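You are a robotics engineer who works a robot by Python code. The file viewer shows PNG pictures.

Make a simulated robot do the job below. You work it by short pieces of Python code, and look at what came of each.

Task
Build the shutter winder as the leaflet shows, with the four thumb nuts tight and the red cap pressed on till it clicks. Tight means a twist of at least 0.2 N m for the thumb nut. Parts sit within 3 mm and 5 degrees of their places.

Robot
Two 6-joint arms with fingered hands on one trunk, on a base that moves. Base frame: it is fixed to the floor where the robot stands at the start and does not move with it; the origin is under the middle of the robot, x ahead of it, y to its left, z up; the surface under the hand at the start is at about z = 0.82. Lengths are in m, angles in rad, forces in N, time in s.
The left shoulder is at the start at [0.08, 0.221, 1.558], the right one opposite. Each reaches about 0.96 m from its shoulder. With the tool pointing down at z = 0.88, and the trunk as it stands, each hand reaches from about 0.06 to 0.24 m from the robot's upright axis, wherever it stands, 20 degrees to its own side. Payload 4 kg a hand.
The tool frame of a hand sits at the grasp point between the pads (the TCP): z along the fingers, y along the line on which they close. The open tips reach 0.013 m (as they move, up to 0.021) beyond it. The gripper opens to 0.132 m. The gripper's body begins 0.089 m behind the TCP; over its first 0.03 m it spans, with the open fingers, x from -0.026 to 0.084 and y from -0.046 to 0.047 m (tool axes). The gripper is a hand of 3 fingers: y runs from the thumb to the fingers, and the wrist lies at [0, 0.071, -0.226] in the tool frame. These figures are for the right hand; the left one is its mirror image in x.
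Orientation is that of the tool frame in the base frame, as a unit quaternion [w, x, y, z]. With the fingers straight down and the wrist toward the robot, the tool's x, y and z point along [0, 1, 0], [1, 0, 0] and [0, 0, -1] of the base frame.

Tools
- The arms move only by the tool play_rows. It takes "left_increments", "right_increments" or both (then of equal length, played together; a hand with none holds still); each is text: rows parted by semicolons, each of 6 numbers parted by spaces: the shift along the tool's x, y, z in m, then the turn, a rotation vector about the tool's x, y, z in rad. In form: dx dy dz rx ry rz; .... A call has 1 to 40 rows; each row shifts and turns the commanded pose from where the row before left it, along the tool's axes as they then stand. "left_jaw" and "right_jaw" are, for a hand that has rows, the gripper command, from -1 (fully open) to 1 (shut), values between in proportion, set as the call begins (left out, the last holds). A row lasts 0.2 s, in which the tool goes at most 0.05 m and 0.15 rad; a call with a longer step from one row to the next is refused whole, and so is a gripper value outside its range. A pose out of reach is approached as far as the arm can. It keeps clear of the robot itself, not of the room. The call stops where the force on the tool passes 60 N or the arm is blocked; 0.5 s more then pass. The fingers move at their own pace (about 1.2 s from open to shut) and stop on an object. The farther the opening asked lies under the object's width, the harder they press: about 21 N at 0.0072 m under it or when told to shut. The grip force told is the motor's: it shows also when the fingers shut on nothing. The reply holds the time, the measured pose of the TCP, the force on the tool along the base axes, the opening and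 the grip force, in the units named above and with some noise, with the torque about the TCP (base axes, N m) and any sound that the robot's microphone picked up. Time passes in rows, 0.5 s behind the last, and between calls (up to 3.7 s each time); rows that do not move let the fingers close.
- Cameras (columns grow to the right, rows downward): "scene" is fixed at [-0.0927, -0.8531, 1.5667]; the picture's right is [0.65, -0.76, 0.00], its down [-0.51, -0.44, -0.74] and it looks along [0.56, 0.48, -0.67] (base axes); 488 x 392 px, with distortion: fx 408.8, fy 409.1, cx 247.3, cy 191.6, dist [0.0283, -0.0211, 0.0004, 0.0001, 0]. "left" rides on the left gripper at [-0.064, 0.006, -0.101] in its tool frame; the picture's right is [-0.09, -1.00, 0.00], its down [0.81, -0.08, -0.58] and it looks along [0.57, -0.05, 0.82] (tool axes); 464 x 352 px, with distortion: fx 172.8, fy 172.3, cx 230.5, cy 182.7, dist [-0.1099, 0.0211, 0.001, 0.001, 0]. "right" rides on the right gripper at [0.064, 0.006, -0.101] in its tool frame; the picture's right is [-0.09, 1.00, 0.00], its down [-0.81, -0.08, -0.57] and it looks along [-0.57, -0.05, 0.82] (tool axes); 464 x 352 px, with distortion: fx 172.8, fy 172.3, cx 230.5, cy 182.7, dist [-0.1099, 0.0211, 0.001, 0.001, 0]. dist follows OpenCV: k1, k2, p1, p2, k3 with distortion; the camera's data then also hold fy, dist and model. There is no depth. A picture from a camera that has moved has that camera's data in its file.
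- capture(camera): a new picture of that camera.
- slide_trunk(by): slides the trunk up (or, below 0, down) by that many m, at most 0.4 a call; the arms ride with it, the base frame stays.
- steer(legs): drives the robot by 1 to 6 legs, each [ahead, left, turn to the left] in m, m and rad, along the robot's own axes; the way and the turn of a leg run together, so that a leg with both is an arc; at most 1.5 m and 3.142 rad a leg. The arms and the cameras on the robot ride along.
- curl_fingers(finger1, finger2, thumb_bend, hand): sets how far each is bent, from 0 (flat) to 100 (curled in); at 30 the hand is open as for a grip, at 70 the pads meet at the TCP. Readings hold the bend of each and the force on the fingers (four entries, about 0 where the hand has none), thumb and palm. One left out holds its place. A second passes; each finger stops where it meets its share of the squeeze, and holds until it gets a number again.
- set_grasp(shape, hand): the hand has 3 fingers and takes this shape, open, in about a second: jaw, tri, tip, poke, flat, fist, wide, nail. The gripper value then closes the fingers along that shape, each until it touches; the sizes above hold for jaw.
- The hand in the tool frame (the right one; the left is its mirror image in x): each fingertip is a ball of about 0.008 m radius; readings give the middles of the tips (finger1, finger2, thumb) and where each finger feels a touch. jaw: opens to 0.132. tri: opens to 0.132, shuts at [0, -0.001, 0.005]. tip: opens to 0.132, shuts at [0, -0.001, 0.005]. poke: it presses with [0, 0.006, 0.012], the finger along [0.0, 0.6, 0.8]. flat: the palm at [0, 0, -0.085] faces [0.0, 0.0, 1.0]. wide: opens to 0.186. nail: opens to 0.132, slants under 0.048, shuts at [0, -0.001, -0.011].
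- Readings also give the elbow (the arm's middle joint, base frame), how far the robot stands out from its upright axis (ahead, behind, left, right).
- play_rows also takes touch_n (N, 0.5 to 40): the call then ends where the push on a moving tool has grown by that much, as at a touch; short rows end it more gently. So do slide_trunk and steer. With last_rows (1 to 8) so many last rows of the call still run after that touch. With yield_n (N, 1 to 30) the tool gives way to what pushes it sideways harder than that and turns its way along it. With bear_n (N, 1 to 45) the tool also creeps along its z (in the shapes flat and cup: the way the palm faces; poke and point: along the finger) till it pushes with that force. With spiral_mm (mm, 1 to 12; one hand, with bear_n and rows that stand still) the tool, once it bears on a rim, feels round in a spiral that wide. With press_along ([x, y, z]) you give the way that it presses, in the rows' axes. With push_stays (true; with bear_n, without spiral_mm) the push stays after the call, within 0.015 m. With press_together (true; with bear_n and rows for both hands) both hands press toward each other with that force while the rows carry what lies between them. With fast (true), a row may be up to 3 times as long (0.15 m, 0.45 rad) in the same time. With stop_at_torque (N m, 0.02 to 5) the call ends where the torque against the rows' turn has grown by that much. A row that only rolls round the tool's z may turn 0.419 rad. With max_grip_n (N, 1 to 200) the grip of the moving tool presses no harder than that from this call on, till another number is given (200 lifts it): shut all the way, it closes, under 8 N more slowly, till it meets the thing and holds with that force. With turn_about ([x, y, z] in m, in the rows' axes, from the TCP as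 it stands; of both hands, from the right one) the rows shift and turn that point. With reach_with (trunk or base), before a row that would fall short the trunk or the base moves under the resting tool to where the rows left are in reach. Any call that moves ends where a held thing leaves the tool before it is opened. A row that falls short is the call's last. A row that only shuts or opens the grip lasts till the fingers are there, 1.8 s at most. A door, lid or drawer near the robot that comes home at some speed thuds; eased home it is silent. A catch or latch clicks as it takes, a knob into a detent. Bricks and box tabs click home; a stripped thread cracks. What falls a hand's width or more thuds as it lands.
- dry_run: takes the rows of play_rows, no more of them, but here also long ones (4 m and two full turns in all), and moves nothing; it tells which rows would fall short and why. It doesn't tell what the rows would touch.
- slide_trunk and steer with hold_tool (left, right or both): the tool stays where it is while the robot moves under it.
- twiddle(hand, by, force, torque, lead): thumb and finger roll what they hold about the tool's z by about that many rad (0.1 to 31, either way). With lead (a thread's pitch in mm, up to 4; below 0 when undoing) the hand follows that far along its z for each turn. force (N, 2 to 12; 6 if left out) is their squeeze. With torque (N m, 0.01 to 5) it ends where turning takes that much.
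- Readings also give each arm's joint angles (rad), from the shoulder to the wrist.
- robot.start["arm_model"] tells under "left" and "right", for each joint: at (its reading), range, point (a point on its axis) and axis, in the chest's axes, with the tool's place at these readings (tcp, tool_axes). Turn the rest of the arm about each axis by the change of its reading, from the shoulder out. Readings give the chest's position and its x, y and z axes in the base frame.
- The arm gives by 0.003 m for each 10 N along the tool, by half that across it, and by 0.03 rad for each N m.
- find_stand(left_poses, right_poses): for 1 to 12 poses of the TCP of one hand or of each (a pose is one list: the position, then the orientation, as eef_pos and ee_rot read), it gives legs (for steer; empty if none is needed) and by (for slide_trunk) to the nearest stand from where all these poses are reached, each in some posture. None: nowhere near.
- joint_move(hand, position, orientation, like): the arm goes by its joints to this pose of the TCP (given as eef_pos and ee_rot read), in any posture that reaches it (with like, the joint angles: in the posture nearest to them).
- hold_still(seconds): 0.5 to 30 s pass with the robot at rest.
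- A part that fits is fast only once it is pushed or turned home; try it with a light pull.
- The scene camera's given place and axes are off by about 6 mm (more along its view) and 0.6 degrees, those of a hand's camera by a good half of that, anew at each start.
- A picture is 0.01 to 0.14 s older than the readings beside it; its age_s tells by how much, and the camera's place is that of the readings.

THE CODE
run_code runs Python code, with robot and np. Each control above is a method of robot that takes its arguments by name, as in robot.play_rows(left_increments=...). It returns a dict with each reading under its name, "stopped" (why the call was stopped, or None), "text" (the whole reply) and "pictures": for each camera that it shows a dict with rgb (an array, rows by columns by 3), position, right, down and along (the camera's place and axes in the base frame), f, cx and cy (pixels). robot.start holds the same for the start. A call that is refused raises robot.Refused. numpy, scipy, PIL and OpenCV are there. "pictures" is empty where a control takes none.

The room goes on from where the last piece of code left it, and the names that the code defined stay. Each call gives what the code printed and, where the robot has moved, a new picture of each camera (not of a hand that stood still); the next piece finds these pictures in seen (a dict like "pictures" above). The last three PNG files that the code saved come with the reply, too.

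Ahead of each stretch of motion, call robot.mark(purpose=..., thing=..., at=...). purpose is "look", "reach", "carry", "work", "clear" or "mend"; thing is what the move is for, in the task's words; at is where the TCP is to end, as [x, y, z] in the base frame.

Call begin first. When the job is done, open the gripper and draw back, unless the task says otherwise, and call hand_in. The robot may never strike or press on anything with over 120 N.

Request:
begin()

```text
The code runs in /workdir/runs/start0.
t: 0.0
left_eef_pos: [0.5644, -0.0502, 0.9855]
left_ee_rot: [0.0, 0.707, 0.707, 0.0]
left_ft_force: [0.1, 0.1, 0.0]
left_torque: [-0.01, 0.0, 0.0]
left_finger_gap: 0.1317
left_finger_force: 0.1
left_shape: jaw
left_bend: [30.0, 30.0, 30.0]
left_finger forces: [0.0, 0.0, 0.1, 0.1, 0.0, 0.0]
left_fingertips: [[-0.0121, 0.0735, 0.0043], [0.0119, 0.0742, 0.0045], [-0.0002, -0.0748, 0.0043]]
left_joint angles: [-0.456, 0.756, 0.0, 0.639, 0.319, -2.018, 0.501]
left_elbow: [0.3384, 0.0954, 1.3127]
right_eef_pos: [0.6003, -0.2205, 0.9432]
right_ee_rot: [-0.001, 0.707, 0.707, -0.001]
right_ft_force: [1.1, 0.7, -0.1]
right_torque: [0.01, -0.01, 0.02]
right_finger_gap: 0.1316
right_finger_force: 0.0
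right_shape: jaw
right_bend: [30.0, 30.0, 30.0]
right_finger forces: [0.1, 0.1, 0.1, 0.0, 0.0, 0.0]
right_fingertips: [[0.0118, 0.0735, 0.005], [-0.0127, 0.0744, 0.0047], [-0.0004, -0.0749, 0.0044]]
right_joint angles: [0.0, 0.677, 0.0, 0.651, 0.0, -2.023, 0.0]
right_elbow: [0.3423, -0.2223, 1.2897]
trunk travel left (down, up): [-0.811, 0.029]
robot x, y, heading: [0.0006, 0.0031, 0.001]
stands out: [0.726, 0.29, 0.316, 0.294]
chest position: [0.0057, -0.0017, 1.5581]
chest axes: [[1.0, 0.0, -0.0035], [0.0, 1.0, 0.0008], [0.0035, -0.0008, 1.0]]
at 0 s; pictures: scene, right, left
```

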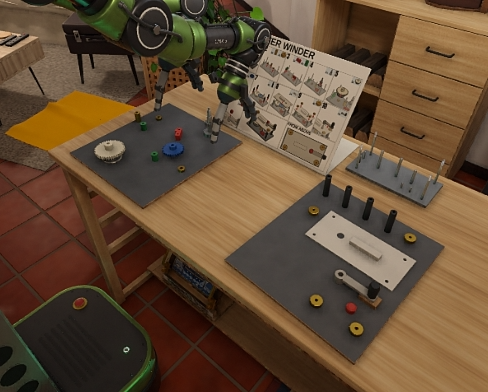

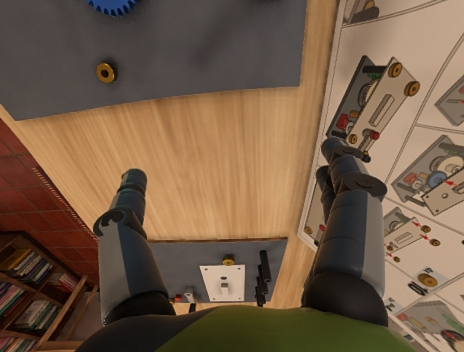

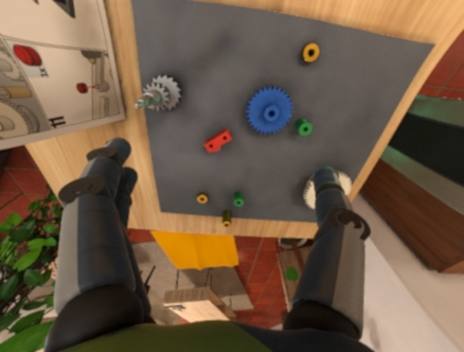

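```python
import numpy as np, cv2, os
from PIL import Image
print(robot.start.keys())
P=robot.start['pictures']
for k,v in P.items():
    print(k,{a:(b if a!='rgb' else b.shape) for a,b in v.items()})
print(robot.start['arm_model'])
def up(img,box=None,s=3,name='a.png'):
    im=img if box is None else img[box[1]:box[3],box[0]:box[2]]
    im=cv2.resize(im,None,fx=s,fy=s,interpolation=cv2.INTER_CUBIC)
    Image.fromarray(im).save(name)
up(P['scene']['rgb'],None,3,'s.png')
up(P['scene']['rgb'],(200,20,400,190),7,'s2.png')
up(P['right']['rgb'],None,3,'r.png')
print(os.getcwd(), os.listdir('.'))
```

```text
dict_keys(['stopped', 'text', 't', 'left_eef_pos', 'left_ee_rot', 'left_ft_force', 'left_torque', 'left_finger_gap', 'left_finger_force', 'left_shape', 'left_bend', 'left_finger forces', 'left_fingertips', 'left_joint angles', 'left_elbow', 'right_eef_pos', 'right_ee_rot', 'right_ft_force', 'right_torque', 'right_finger_gap', 'right_finger_force', 'right_shape', 'right_bend', 'right_finger forces', 'right_fingertips', 'right_joint angles', 'right_elbow', 'trunk travel left (down, up)', 'robot x, y, heading', 'stands out', 'chest position', 'chest axes', 'pictures', 'arm_model'])
scene {'position': array([-0.0927, -0.8531,  1.5667]), 'right': array([ 0.6508, -0.7592,  0.    ]), 'down': array([-0.5119, -0.4388, -0.7385]), 'along': array([ 0.5607,  0.4806, -0.6742]), 'f': 408.8, 'cx': 247.3, 'cy': 191.6, 'fy': 409.1, 'dist': array([ 0.0283, -0.0211,  0.0004,  0.0001,  0.    ]), 'model': 'radial', 'age_s': 0.016, 'rgb': (392, 488, 3)}
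right {'position': array([ 0.6075, -0.1572,  1.0423]), 'right': array([ 9.957e-01, -9.270e-02, -3.000e-04]), 'down': array([-0.0757, -0.8147,  0.5748]), 'along': array([-0.0535, -0.5724, -0.8182]), 'f': 172.8, 'cx': 230.5, 'cy': 182.7, 'fy': 172.3, 'dist': array([-0.1099,  0.0211,  0.001 ,  0.001 ,  0.    ]), 'model': 'radial', 'age_s': 0.045, 'rgb': (352, 464, 3)}
left {'position': array([ 0.5718, -0.1149,  1.0857]), 'right': array([-0.9956, -0.0941,  0.0025]), 'down': array([-0.0754,  0.8137,  0.5763]), 'along': array([-0.0562,  0.5736, -0.8172]), 'f': 172.8, 'cx': 230.5, 'cy': 182.7, 'fy': 172.3, 'dist': array([-0.1099,  0.0211,  0.001 ,  0.001 ,  0.    ]), 'model': 'radial', 'age_s': 0.051, 'rgb': (352, 464, 3)}
{'left': {'at': [-0.45623, 0.75538, 0.0, 0.63949, 0.3187, -2.01812, 0.50161], 'range': [[-1.8675, 1.8675], [-1.15192, 2.16421], [0.0, 0.0], [0.03491, 2.56563], [-2.86234, 2.86234], [-2.00713, 2.00713], [-3.00197, 3.00197]], 'point': [[0.0742, 0.2221, 0.1038], [0.0745, 0.222, 0.0002], [0.1441, 0.188, -0.0814], [0.331, 0.0964, -0.2458], [0.422, 0.0519, -0.3019], [0.6277, -0.049, -0.3418], [0.583, -0.0491, -0.3957]], 'axis': [[-0.0035, 0.0008, 1.0], [-0.4405, -0.8977, -0.0008], [0.0, 0.0, 0.0], [-0.4405, -0.8977, -0.0008], [-0.8845, 0.4338, 0.1716], [-0.3702, -0.8764, 0.3079], [0.6386, 0.0007, 0.7695]], 'slides': [False, False, False, False, False, False, False], 'tcp': [0.5582, -0.0492, -0.5678], 'tool_axes': [[0.0001, 1.0, -0.001], [1.0, -0.0001, 0.0054], [0.0054, -0.001, -1.0]]}, 'right': {'at': [0.0, 0.67701, 0.0, 0.65031, -0.00017, -2.02319, 0.0], 'range': [[-1.8675, 1.8675], [-1.15192, 2.16421], [0.0, 0.0], [0.03491, 2.56563], [-2.86234, 2.86234], [-2.00713, 2.00713], [-3.00197, 3.00197]], 'point': [[0.0742, -0.2195, 0.1042], [0.0745, -0.2196, 0.0006], [0.1453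, -0.2197, -0.0869], [0.34, -0.2198, -0.267], [0.4372, -0.2199, -0.3299], [0.6631, -0.2199, -0.3852], [0.6185, -0.22, -0.4391]], 'axis': [[0.0035, -0.0008, -1.0], [0.0, -1.0, 0.0008], [0.0, 0.0, 0.0], [0.0, -1.0, 0.0008], [0.9713, -0.0002, -0.2377], [0.0, -1.0, 0.0009], [-0.6383, -0.0007, -0.7698]], 'slides': [False, False, False, False, False, False, False], 'tcp': [0.5937, -0.2201, -0.6112], 'tool_axes': [[0.0, 1.0, -0.0009], [1.0, 0.0, 0.0058], [0.0058, -0.0009, -1.0]]}}
/workdir/runs/start0 ['now.json', '.link', 'r.png', '.new', '.mark', 's.png', '.shown', 's2.png', 'printed.txt', 'pics']
at 0 s; pictures: s.png, s2.png, r.png
```

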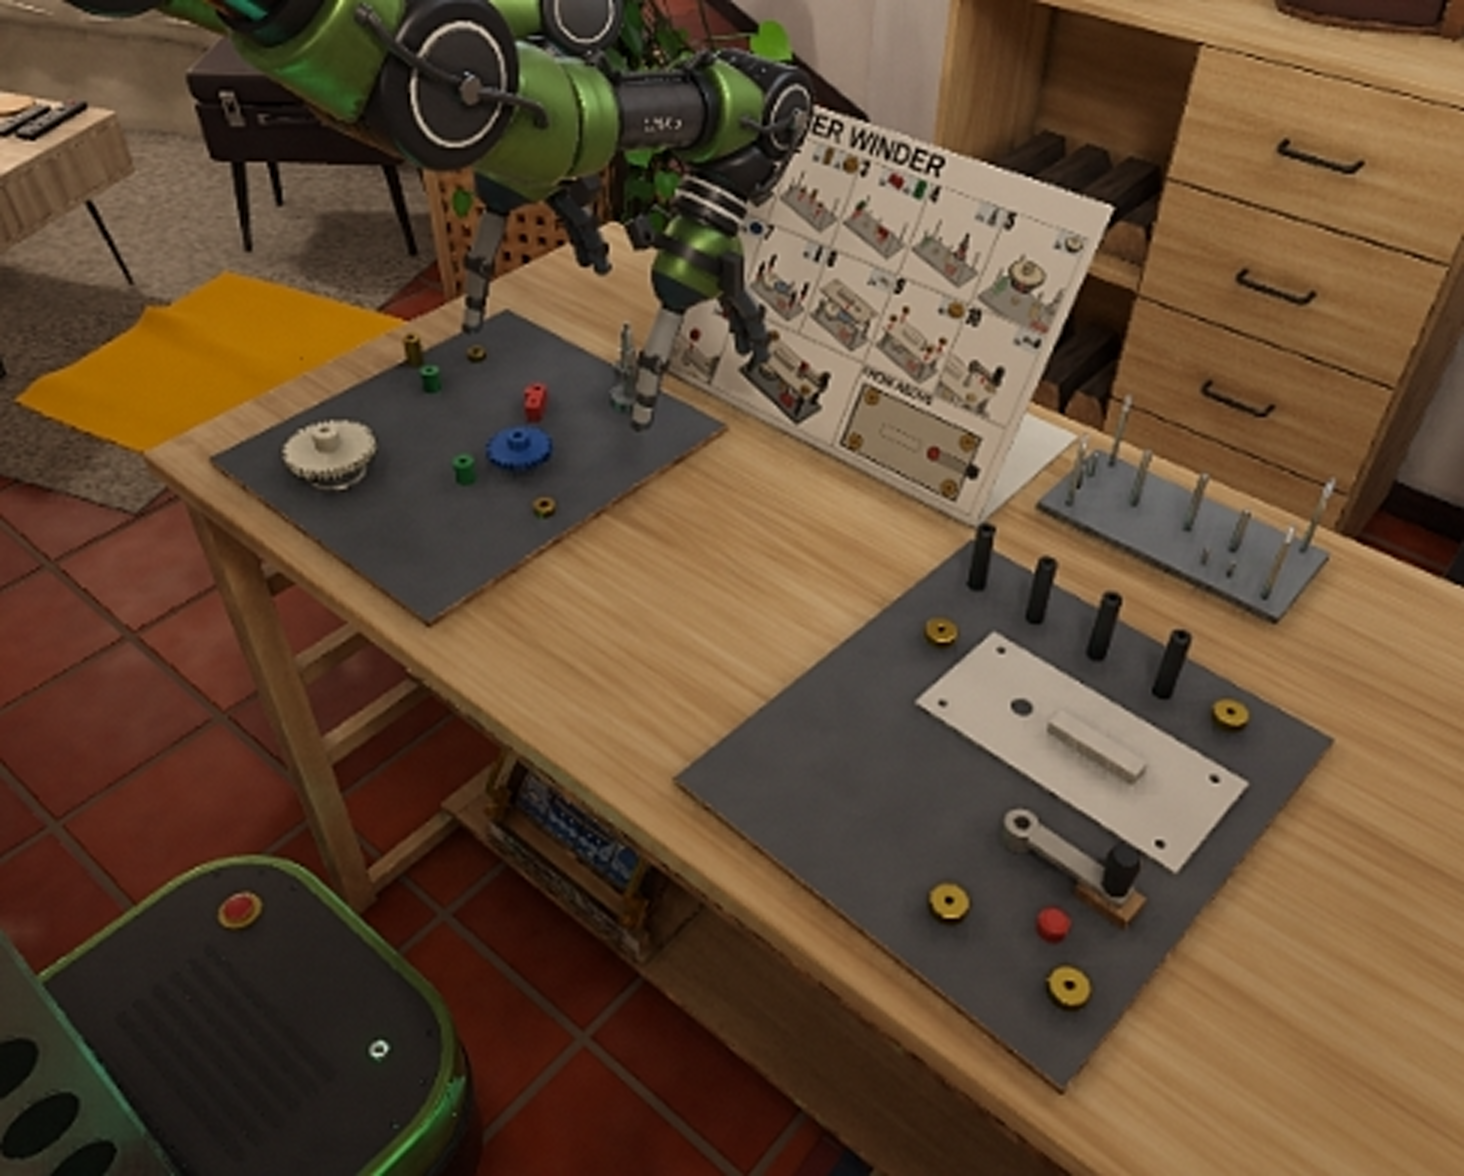

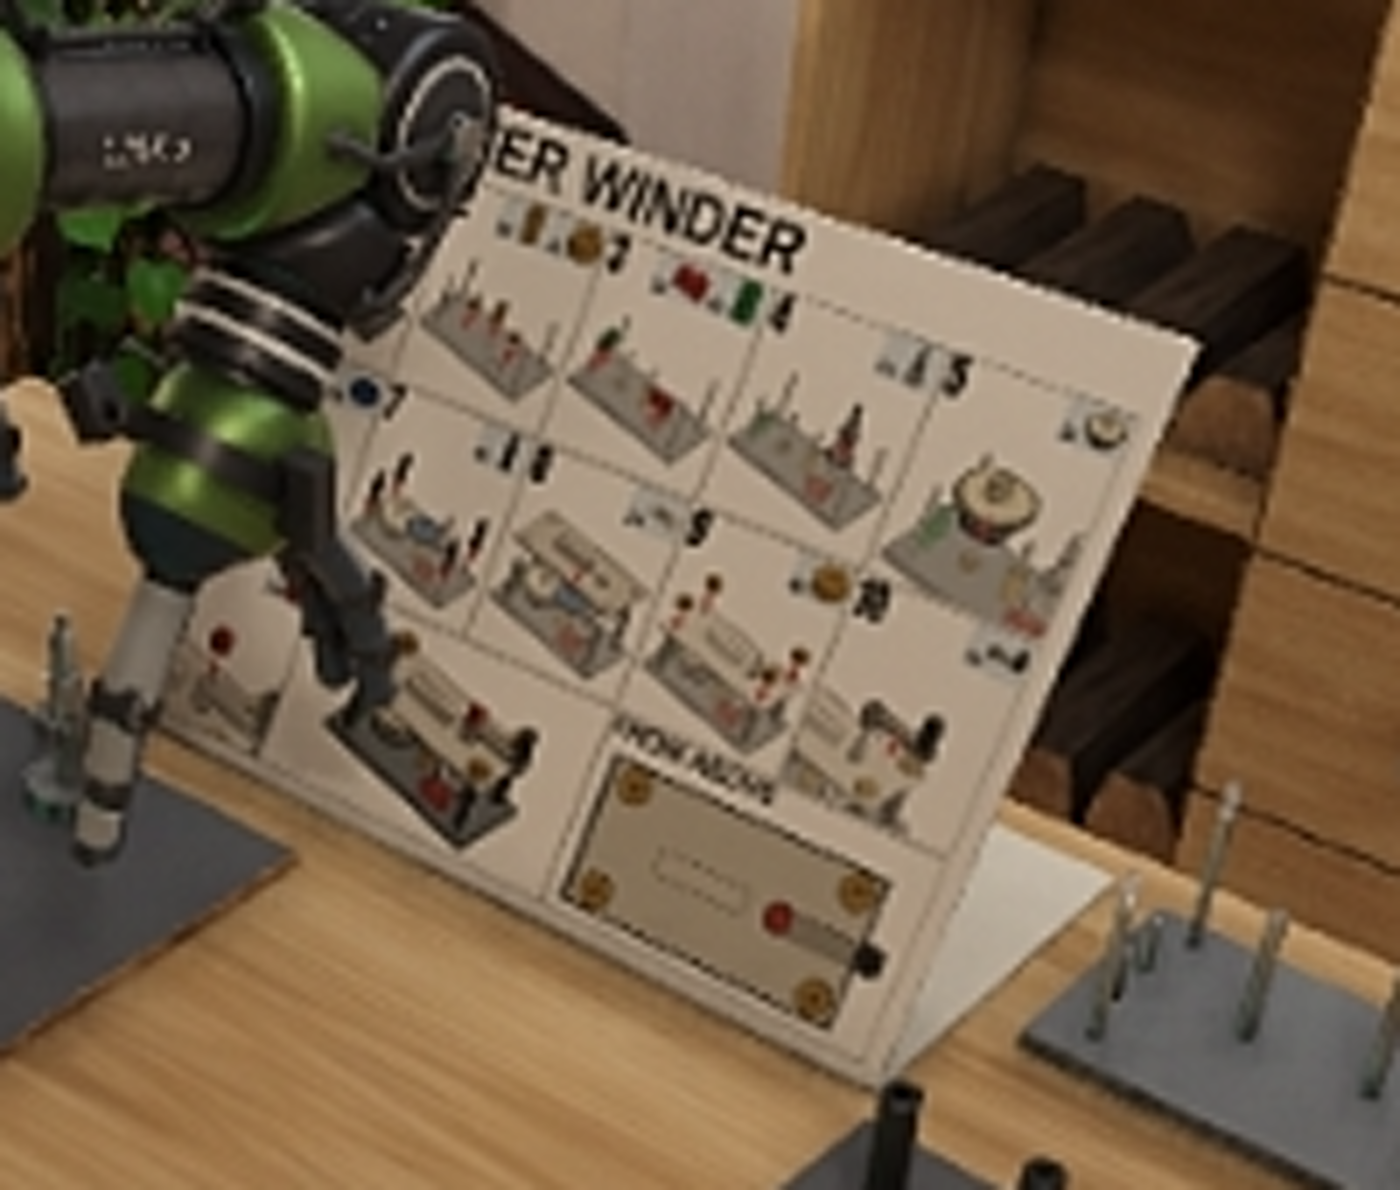

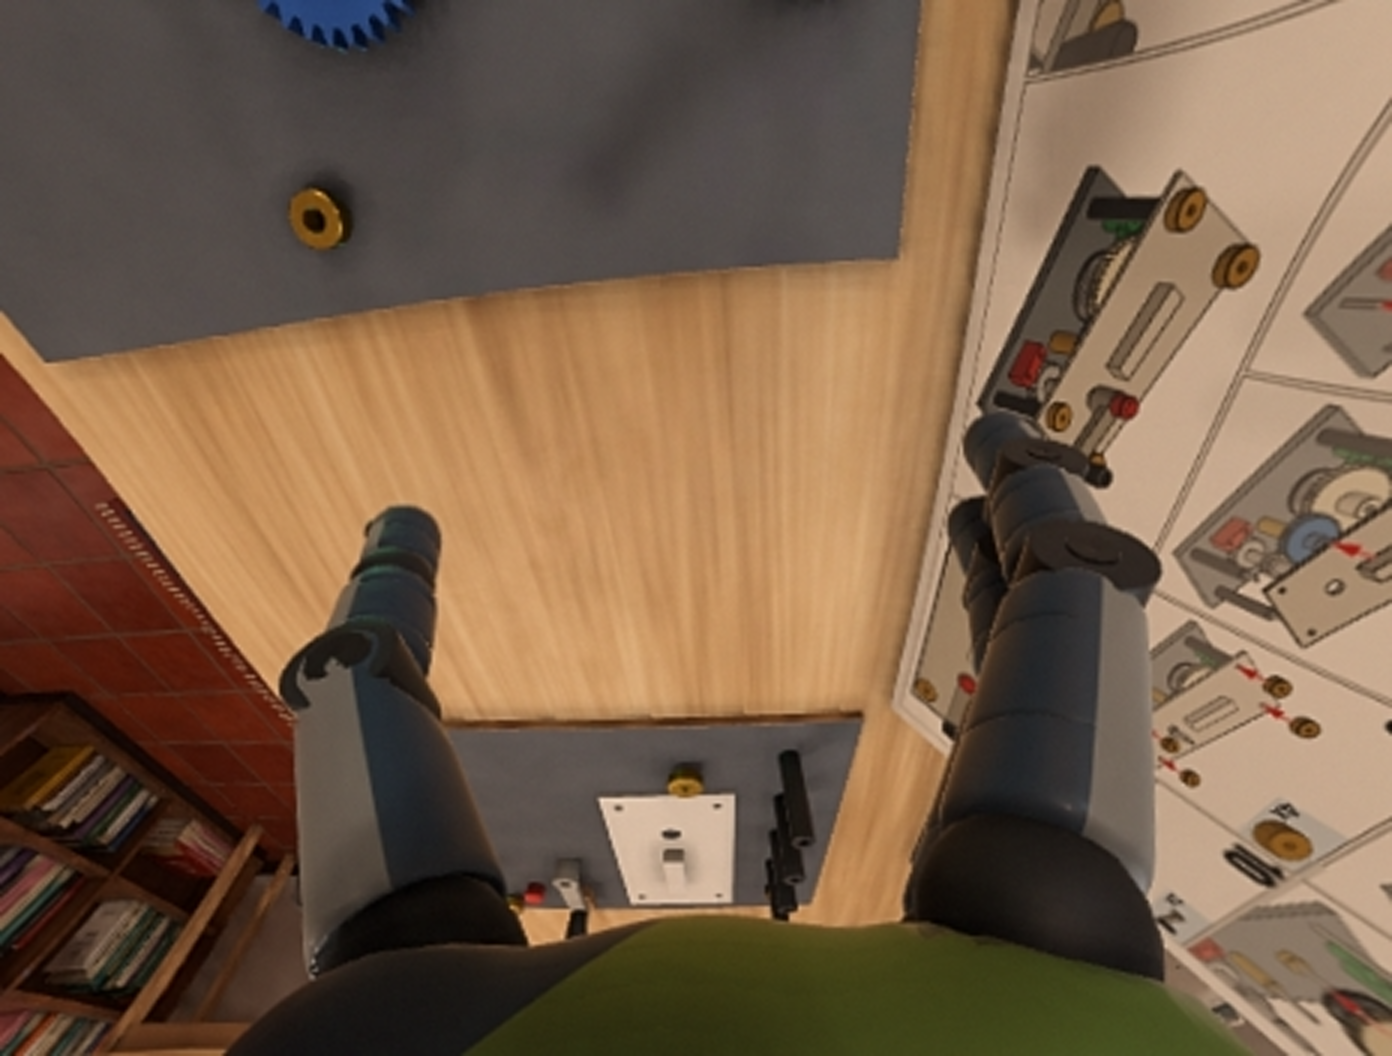

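```python
lib = r'''
import numpy as np, cv2
from PIL import Image, ImageDraw
from scipy.spatial.transform import Rotation as Rot
np.set_printoptions(precision=4,suppress=True,linewidth=160)
def camK(c): return np.array([[c['f'],0,c['cx']],[0,c['fy'],c['cy']],[0,0,1.]])
def camR(c):
    R=np.array([c['right'],c['down'],c['along']],float).T
    U,_,Vt=np.linalg.svd(R); return U@Vt
def rays(c,uv):
    uv=np.array(uv,float).reshape(-1,1,2)
    n=cv2.undistortPointsIter(uv,camK(c),np.array(c['dist'],float),None,None,(cv2.TERM_CRITERIA_COUNT|cv2.TERM_CRITERIA_EPS,100,1e-9)).reshape(-1,2)
    d=np.c_[n,np.ones(len(n))]@camR(c).T
    return d/np.linalg.norm(d,axis=1,keepdims=True)
def onz(c,uv,z):
    d=rays(c,uv); p=np.array(c['position'],float)
    t=(z-p[2])/d[:,2]
    r=p+d*t[:,None]
    return r[0] if np.ndim(uv)==1 else r
def proj(c,X):
    X=np.array(X,float); one=X.ndim==1
    Xc=(X.reshape(-1,3)-np.array(c['position']))@camR(c)
    x=Xc[:,0]/Xc[:,2]; y=Xc[:,1]/Xc[:,2]
    k1,k2,p1,p2,k3=c['dist']; r2=x*x+y*y
    g=1+k1*r2+k2*r2*r2+k3*r2**3
    xd=x*g+2*p1*x*y+p2*(r2+2*x*x); yd=y*g+p1*(r2+2*y*y)+2*p2*x*y
    uv=np.c_[c['f']*xd+c['cx'],c['fy']*yd+c['cy']]
    return uv[0] if one else uv
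def tri(obs):
    A=np.zeros((3,3)); b=np.zeros(3)
    for c,uv in obs:
        d=rays(c,uv)[0]; M=np.eye(3)-np.outer(d,d); A+=M; b+=M@np.array(c['position'])
    X=np.linalg.solve(A,b)
    return X,[np.round(proj(c,X)-np.array(uv),2) for c,uv in obs]
def up(img,box=None,s=3,name='a.png',grid=0,pts=None,gam=1.0):
    if isinstance(img,dict): img=img['rgb']
    if box is None: box=(0,0,img.shape[1],img.shape[0])
    box=[int(round(b)) for b in box]
    box=[max(0,box[0]),max(0,box[1]),min(img.shape[1],box[2]),min(img.shape[0],box[3])]
    im=np.array(img[box[1]:box[3],box[0]:box[2]],np.float32)
    im=cv2.resize(im,None,fx=s,fy=s,interpolation=cv2.INTER_CUBIC)
    im=(np.clip(im/255,0,1)**gam*255).astype(np.uint8)
    I=Image.fromarray(im); D=ImageDraw.Draw(I)
    if grid:
        for x in range((box[0]//grid+1)*grid,box[2],grid):
            X=(x-box[0]+.5)*s; D.line([(X,0),(X,8)],fill=(255,255,0)); D.text((X+2,8),str(x),fill=(255,255,0))
            for y in range((box[1]//grid+1)*grid,box[3],grid):
                Y=(y-box[1]+.5)*s; D.ellipse([X-1,Y-1,X+1,Y+1],fill=(0,255,255))
        for y in range((box[1]//grid+1)*grid,box[3],grid):
            Y=(y-box[1]+.5)*s; D.line([(0,Y),(8,Y)],fill=(255,255,0)); D.text((10,Y-5),str(y),fill=(255,255,0))
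    if pts is not None:
        for p in np.array(pts).reshape(-1,2):
            X=(p[0]-box[0]+.5)*s; Y=(p[1]-box[1]+.5)*s
            D.ellipse([X-1.2,Y-1.2,X+1.2,Y+1.2],fill=(255,0,255))
    if name: I.save(name)
    return I
def Rq(q): return Rot.from_quat([q[1],q[2],q[3],q[0]]).as_matrix()
def qR(R):
    q=Rot.from_matrix(R).as_quat(); return [float(q[3]),float(q[0]),float(q[1]),float(q[2])]
def warp(c,o,ex,ey,w,h,res):
    # picture of a plane: origin o, axes ex (right), ey (down), size w x h, res m/px
    u,v=np.meshgrid(np.arange(int(w/res))*res,np.arange(int(h/res))*res)
    X=np.array(o)+u[...,None]*np.array(ex)+v[...,None]*np.array(ey)
    uv=proj(c,X.reshape(-1,3)).reshape(u.shape+(2,)).astype(np.float32)
    Xc=((X.reshape(-1,3)-np.array(c['position']))@camR(c)); bad=(Xc[:,2]<=0.01)|(np.hypot(Xc[:,0],Xc[:,1])>2.3*Xc[:,2])
    uv[bad.reshape(u.shape)]=-10
    return cv2.remap(np.array(c['rgb'],np.float32),uv[...,0],uv[...,1],cv2.INTER_CUBIC).clip(0,255).astype(np.uint8)
'''
open('lib.py','w').write(lib); exec(lib)
r=robot.capture(camera='scene'); print(r['text']); print(r.keys())
def avg(cam,n=6):
    cs=[robot.capture(camera=cam) for i in range(n)]
    c=dict(cs[-1]['pictures'][cam]); 
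    c['rgb']=np.mean([x['pictures'][cam]['rgb'].astype(np.float32) for x in cs],0)
    for k in ['position','right','down','along']: c[k]=np.mean([x['pictures'][cam][k] for x in cs],0)
    c['ps']=np.array([x['pictures'][cam]['position'] for x in cs])
    return c
S0=avg('scene'); L0=avg('left'); R0=avg('right')
print(L0['ps'])
sc=S0
for n,uv in dict(leafBR=(326,174),leafBL=(222,126),matL1=(70,153),matL2=(143,207),matL3=(241,142),matL4=(169,104),matR1=(225,259),matR2=(354,362),matR3=(444,246),matR4=(323,181),b1=(345,169),b2=(426,206),b3=(443,186),b4=(367,150),tab1=(49,152),tab2=(350,391),tab3=(487,194)).items():
    print(n,onz(sc,uv,0.82))
up(S0,(310,120,460,230),9,'a.png',grid=10)
up(S0,(60,90,250,215),7,'b.png',grid=10)
up(L0,None,3,'c.png',grid=20)
```

```text
taken
dict_keys(['stopped', 'text', 'taken', 'pictures'])
[[ 0.5718 -0.1149  1.0857]
 [ 0.5718 -0.1149  1.0857]
 [ 0.5718 -0.1149  1.0857]
 [ 0.5718 -0.1149  1.0857]
 [ 0.5718 -0.1149  1.0857]
 [ 0.5718 -0.1149  1.0857]]
leafBR [ 0.73   -0.4423  0.82  ]
leafBL [ 0.7166 -0.0499  0.82  ]
matL1 [0.312  0.1959 0.82  ]
matL2 [ 0.307  -0.1537  0.82  ]
matL3 [ 0.6898 -0.1565  0.82  ]
matL4 [0.6964 0.1874 0.82  ]
matR1 [ 0.3211 -0.4311  0.82  ]
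matR2 [ 0.3017 -0.7754  0.82  ]
matR3 [ 0.6855 -0.7955  0.82  ]
matR4 [ 0.6987 -0.4524  0.82  ]
b1 [ 0.7846 -0.4716  0.82  ]
b2 [ 0.7883 -0.7091  0.82  ]
b3 [ 0.894  -0.7124  0.82  ]
b4 [ 0.9075 -0.4751  0.82  ]
tab1 [0.2738 0.2479 0.82  ]
tab2 [ 0.2514 -0.796   0.82  ]
tab3 [ 0.9382 -0.8133  0.82  ]
at 0 s; pictures: a.png, b.png, c.png
```

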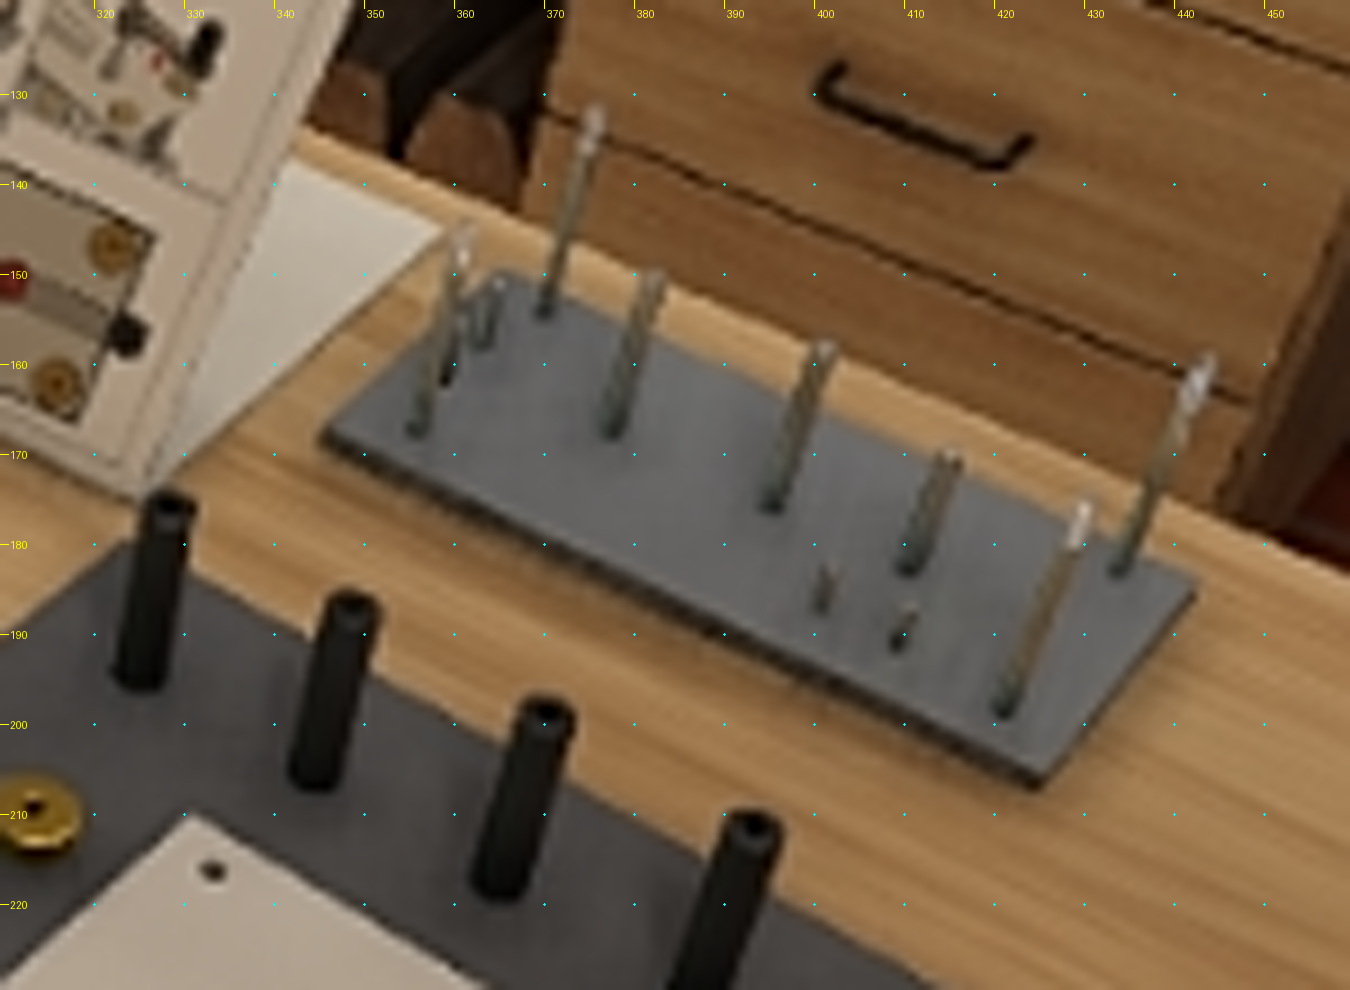

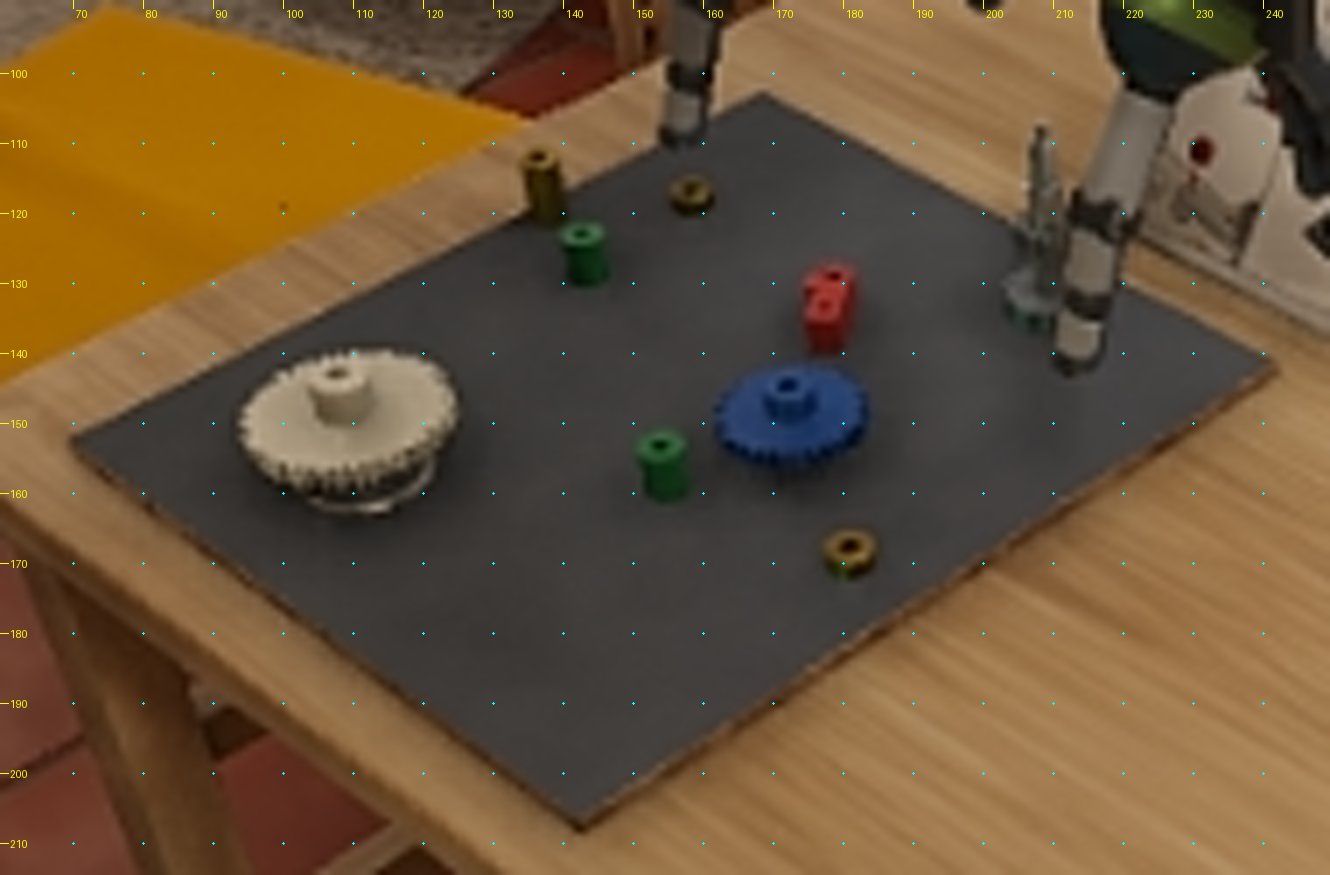

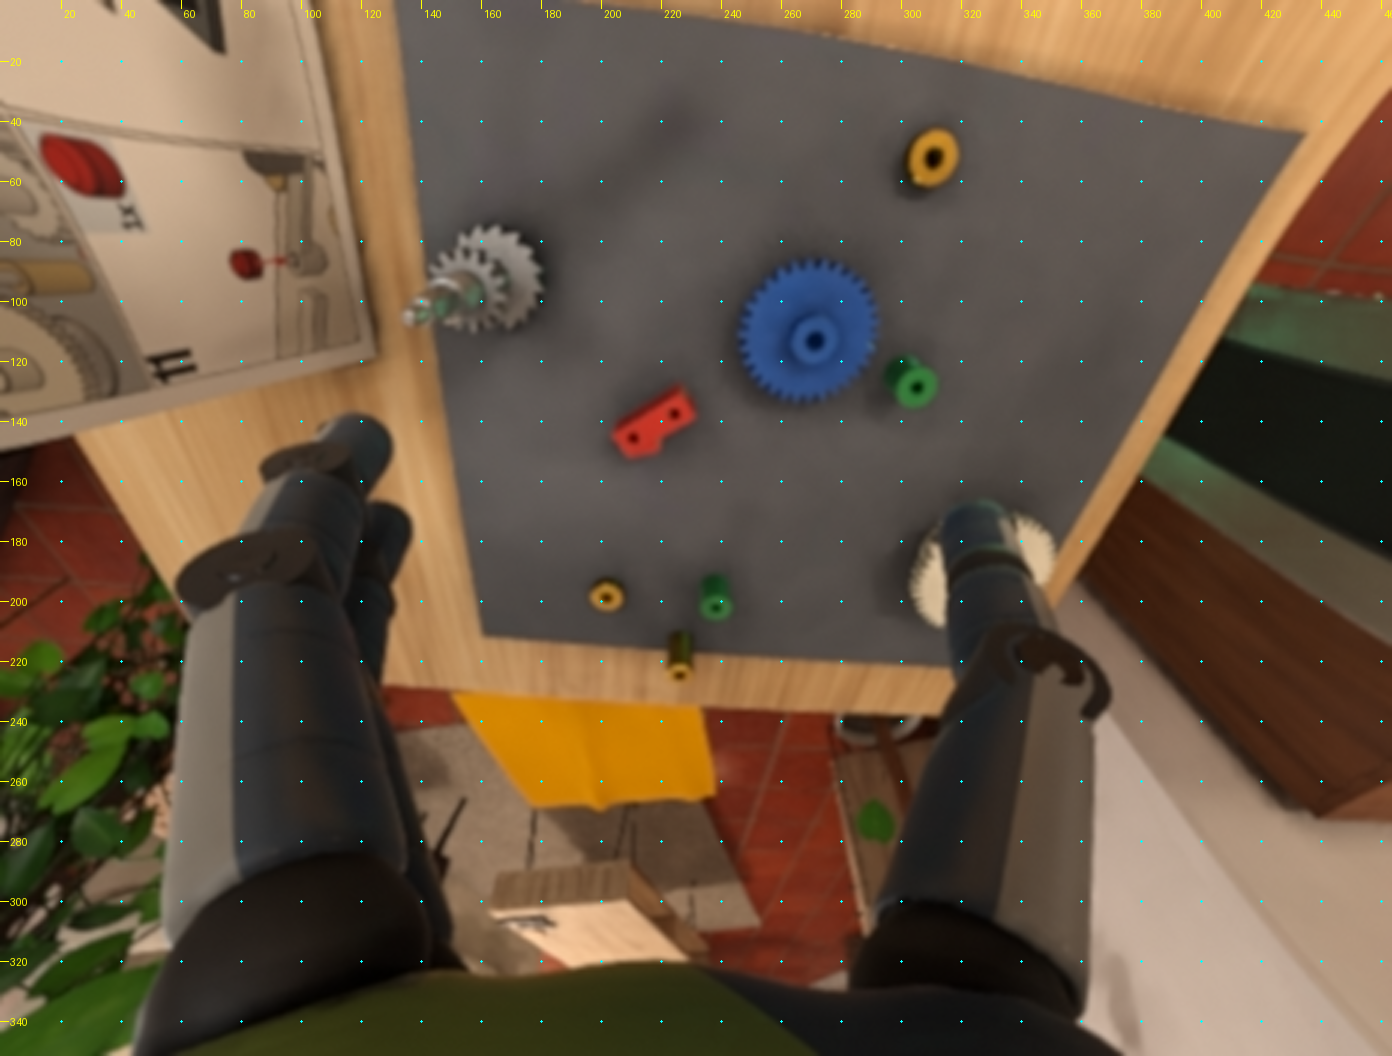

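```python
lib2=r'''
from scipy.optimize import least_squares
AM=robot.start['arm_model']
def rv(ax,a):
    x,y,z=ax; K=np.array([[0,-z,y],[z,0,-x],[-y,x,0]]); return np.eye(3)+np.sin(a)*K+(1-np.cos(a))*K@K
_M={h:dict(at=np.array(AM[h]['at']),pt=np.array(AM[h]['point']),ax=[np.array(a)/max(np.linalg.norm(a),1e-9) for a in AM[h]['axis']],tcp=np.array(AM[h]['tcp']),Rt=Rot.from_matrix(np.array(AM[h]['tool_axes']).T).as_matrix(),rng=np.array(AM[h]['range'])) for h in AM}
def fk(h,q,chest=None,full=False):
    m=_M[h]; R=np.eye(3); t=np.zeros(3); pts=[]; axs=[]
    for i in range(7):
        pts.append(R@m['pt'][i]+t); axs.append(R@m['ax'][i])
        if i==2: continue
        Ri=rv(m['ax'][i],q[i]-m['at'][i]); ti=m['pt'][i]-Ri@m['pt'][i]
        t=R@ti+t; R=R@Ri
    p=R@m['tcp']+t; Rt=R@m['Rt']; pts=np.array(pts); axs=np.array(axs)
    if chest is not None:
        cp,cR=chest; p=cR@p+cp; Rt=cR@Rt; pts=pts@cR.T+cp; axs=axs@cR.T
    return (p,Rt,pts,axs) if full else (p,Rt)
IDX=[0,1,3,4,5,6]
def ik(h,p,R,q0,chest,it=60):
    q=np.array(q0,float); rng=_M[h]['rng']
    for k in range(it):
        pp,RR,pts,axs=fk(h,q,chest,True)
        e=np.r_[p-pp,0.3*Rot.from_matrix(R@RR.T).as_rotvec()]
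        if np.linalg.norm(e)<1e-5: break
        J=np.array([np.r_[np.cross(axs[i],pp-pts[i]),0.3*axs[i]] for i in IDX]).T
        dq=np.linalg.solve(J.T@J+1e-5*np.eye(6),J.T@e)
        dq*=min(1,0.4/np.abs(dq).max())
        q[IDX]+=dq; q=np.clip(q,rng[:,0],rng[:,1])
    return q,np.linalg.norm(e)
def margin(h,q):
    rng=_M[h]['rng']; return min(np.min((q-rng[:,0])[IDX]),np.min((rng[:,1]-q)[IDX]))
def ikall(h,p,R,chest):
    out=[]
    for q5,q6,q7 in [(0,-1.5,0),(1.5,-1,1.5),(-1.5,-1,-1.5),(1.5,1,1.5),(-1.5,1,-1.5),(1.5,-1,-1.5),(-1.5,-1,1.5),(1.5,1,-1.5),(-1.5,1,1.5),(0,1,0),(0,-.5,2.7),(0,-.5,-2.7)]:
        q,e=ik(h,p,R,[0,.6,0,.9,q5,q6,q7],chest)
        if e<1e-3 and not any(np.abs(q-o).max()<0.05 for o in out): out.append(q)
    return out
def chest_of(r): return (np.array(r['chest position']),np.array(r['chest axes']).T)
def Rz(a): return rv((0,0,1),a)
RD=np.array([[0,1,0],[1,0,0],[0,0,-1.]]).T
def Rdown(deg): return Rz(np.radians(deg))@RD
'''
open('lib2.py','w').write(lib2); exec(lib2)
st=robot.start
ch=chest_of(st)
for h in ['left','right']:
    p,R=fk(h,st[h+'_joint angles'],ch); print(p,st[h+'_eef_pos'],qR(R))
def onplane(c,uv,p0,n):
    d=rays(c,uv)[0]; p=np.array(c['position']); return p+d*np.dot(np.array(p0)-p,n)/np.dot(d,n)
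BR=onz(S0,(326,174),0.82); BL=onz(S0,(222,126),0.82)
ex=(BR-BL)/np.linalg.norm(BR-BL); print(ex)
TR=onplane(S0,(370.5,68.5),BR,ex); print('TR',TR, np.linalg.norm(TR-BR))
print('BL from left cam',onz(L0,(125,119),0.82),'BR from right cam',onz(R0,(297,236),0.82))
for n,c,uv in [('matL3',R0,(299.5,86)),('matL2',R0,(16,120)),('matL2',L0,(435.5,43.5)),('matL4',L0,(160,211.5)),('matR4',R0,(287,238))]: print(n,onz(c,uv,0.823))
ey=(BR-TR)/np.linalg.norm(BR-TR)
o=TR-ex*0.45
ims=[warp(c,o-ey*0.01,ex,ey,0.47,0.34,0.0004) for c in (S0,R0,L0)]
for i,im in enumerate(ims): Image.fromarray(im).save(f'w{i}.png')
```

```text
[ 0.5621 -0.0506  0.9885] [0.5644, -0.0502, 0.9855] [0.001043051162813228, 0.7071941041977996, 0.7070185835213765, 0.0003654963341311534]
[ 0.5975 -0.2213  0.9448] [0.6003, -0.2205, 0.9432] [0.0010977801800936757, 0.707120708843927, 0.707091076120691, 0.0011437102874729572]
[ 0.0341 -0.9994  0.    ]
TR [ 0.8926 -0.4367  1.076 ] 0.30334890244105295
BL from left cam [ 0.7293 -0.0349  0.82  ] BR from right cam [ 0.7177 -0.4603  0.82  ]
matL3 [ 0.6851 -0.1815  0.823 ]
matL2 [ 0.3047 -0.1755  0.823 ]
matL2 [ 0.3092 -0.1777  0.823 ]
matL4 [0.6982 0.1594 0.823 ]
matR4 [ 0.696  -0.4603  0.823 ]
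at 0 s; pictures: w0.png, w1.png, w2.png
```

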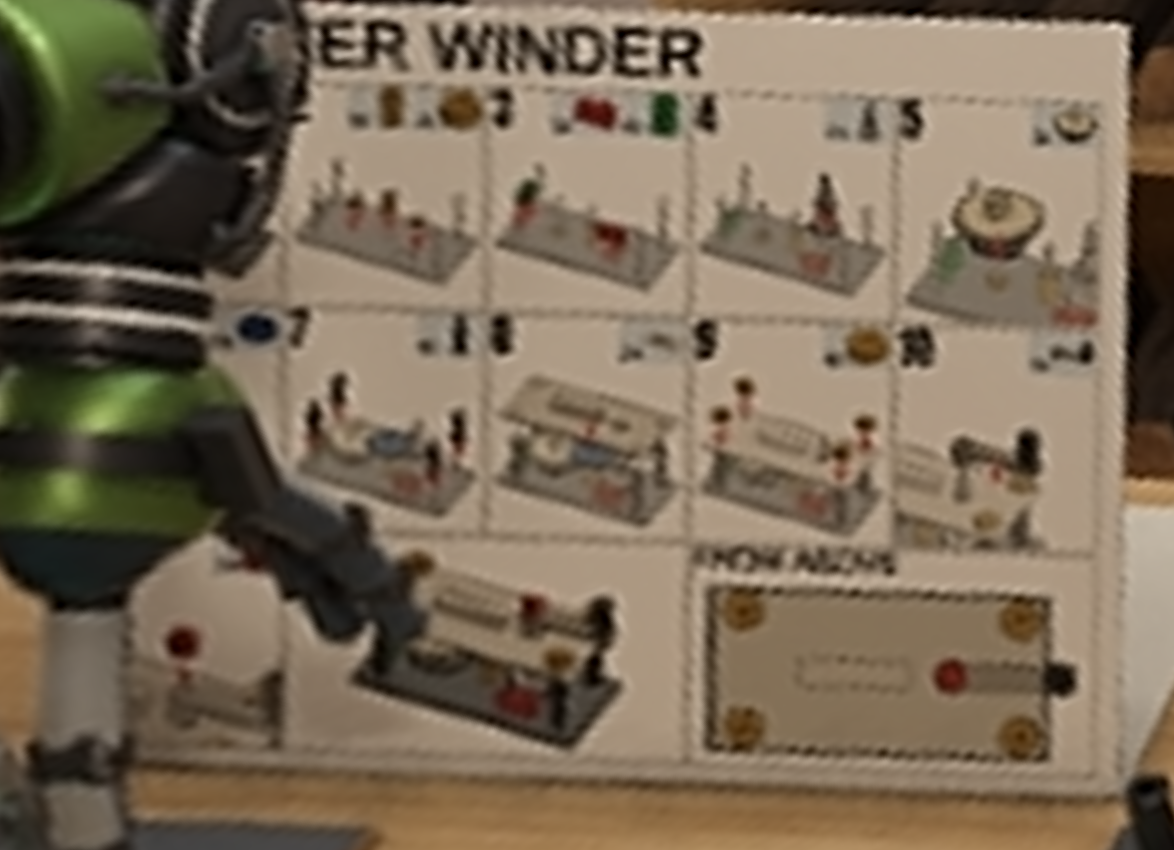

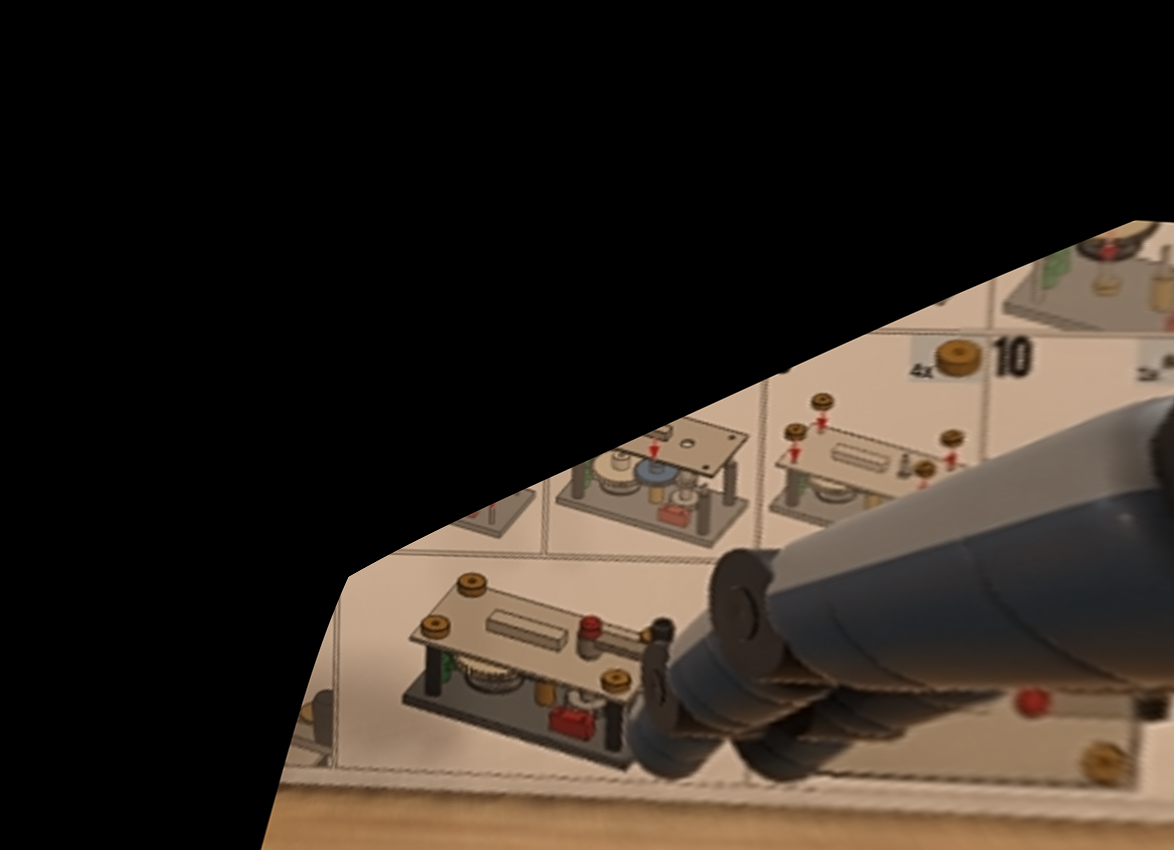

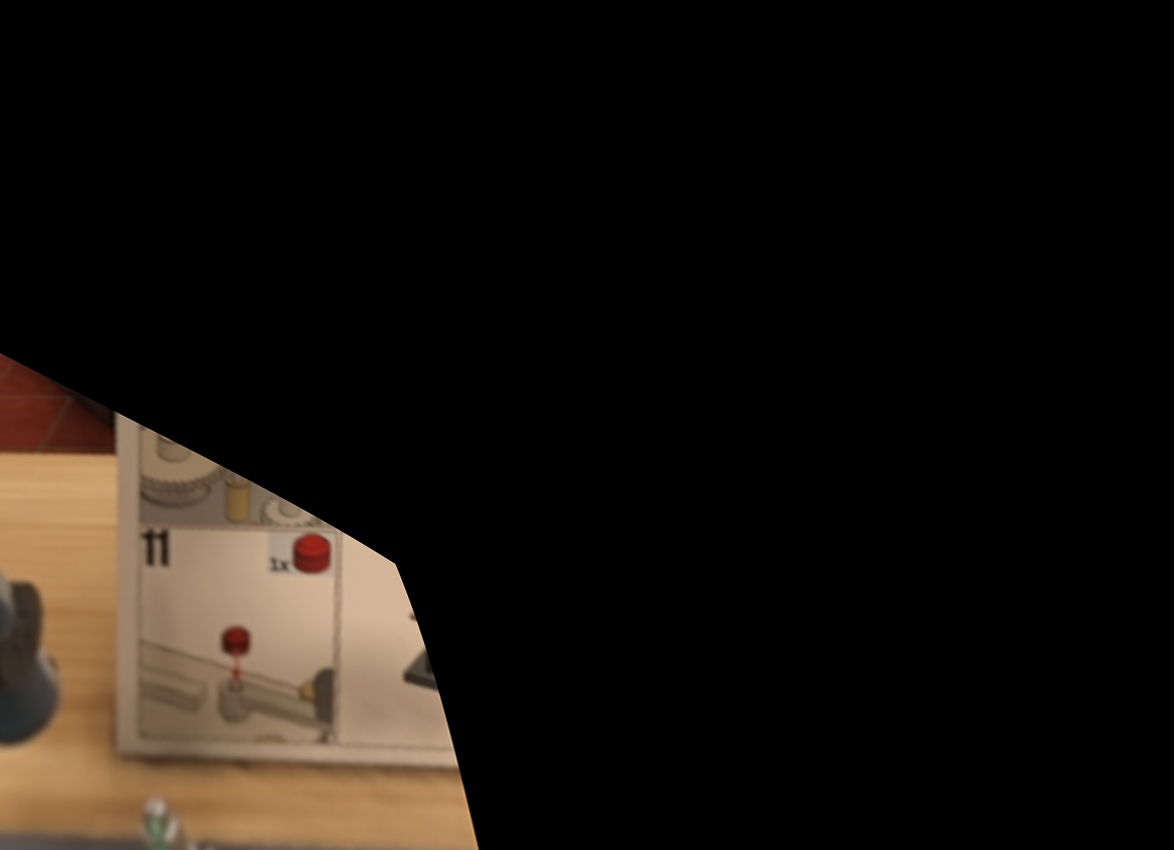

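```python
cR0=np.eye(3)
for H in [1.558,1.40,1.25]:
    print('trunk',H)
    chs=(np.array([0.005,0,H]),cR0)
    for yaw in [-135,-90,-45,0,45,90,135,180]:
        row=[]
        for x in [0.3,0.4,0.5,0.6,0.7,0.8,0.9]:
            s=ikall('right',np.array([x,-0.22,0.86]),Rdown(yaw),chs)
            row.append('%.2f'%max(margin('right',q) for q in s) if s else ' -  ')
        print(yaw,row)
```

```text
trunk 1.558
-135 ['0.66', '0.90', '0.98', '0.94', ' -  ', ' -  ', ' -  ']
-90 ['0.40', '0.43', '0.49', '0.57', ' -  ', ' -  ', ' -  ']
-45 ['0.05', '0.06', '0.16', ' -  ', ' -  ', ' -  ', ' -  ']
0 [' -  ', ' -  ', '0.05', ' -  ', ' -  ', ' -  ', ' -  ']
45 ['0.05', '0.06', '0.16', ' -  ', ' -  ', ' -  ', ' -  ']
90 ['0.40', '0.43', '0.49', '0.57', ' -  ', ' -  ', ' -  ']
135 ['0.66', '0.90', '0.98', '0.94', ' -  ', ' -  ', ' -  ']
180 [' -  ', ' -  ', ' -  ', ' -  ', ' -  ', ' -  ', ' -  ']
trunk 1.4
-135 ['0.26', '0.45', '0.59', '0.66', '0.81', ' -  ', ' -  ']
-90 ['0.05', '0.08', '0.13', '0.23', '0.44', ' -  ', ' -  ']
-45 [' -  ', ' -  ', ' -  ', ' -  ', ' -  ', ' -  ', ' -  ']
0 [' -  ', ' -  ', ' -  ', ' -  ', ' -  ', ' -  ', ' -  ']
45 [' -  ', ' -  ', ' -  ', ' -  ', ' -  ', ' -  ', ' -  ']
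90 ['0.05', '0.08', '0.13', '0.23', '0.44', ' -  ', ' -  ']
135 ['0.26', '0.45', '0.59', '0.66', '0.81', ' -  ', ' -  ']
180 [' -  ', ' -  ', ' -  ', ' -  ', ' -  ', ' -  ', ' -  ']
trunk 1.25
-135 [' -  ', '0.13', '0.21', '0.31', '0.47', '0.73', ' -  ']
-90 [' -  ', ' -  ', ' -  ', ' -  ', '0.11', ' -  ', ' -  ']
-45 [' -  ', ' -  ', ' -  ', ' -  ', ' -  ', ' -  ', ' -  ']
0 [' -  ', ' -  ', ' -  ', ' -  ', ' -  ', ' -  ', ' -  ']
45 [' -  ', ' -  ', ' -  ', ' -  ', ' -  ', ' -  ', ' -  ']
90 [' -  ', ' -  ', ' -  ', ' -  ', '0.11', ' -  ', ' -  ']
135 [' -  ', '0.13', '0.21', '0.31', '0.47', '0.73', ' -  ']
180 [' -  ', ' -  ', ' -  ', ' -  ', ' -  ', ' -  ', ' -  ']
at 0 s; pictures: none, as the robot has not moved
```

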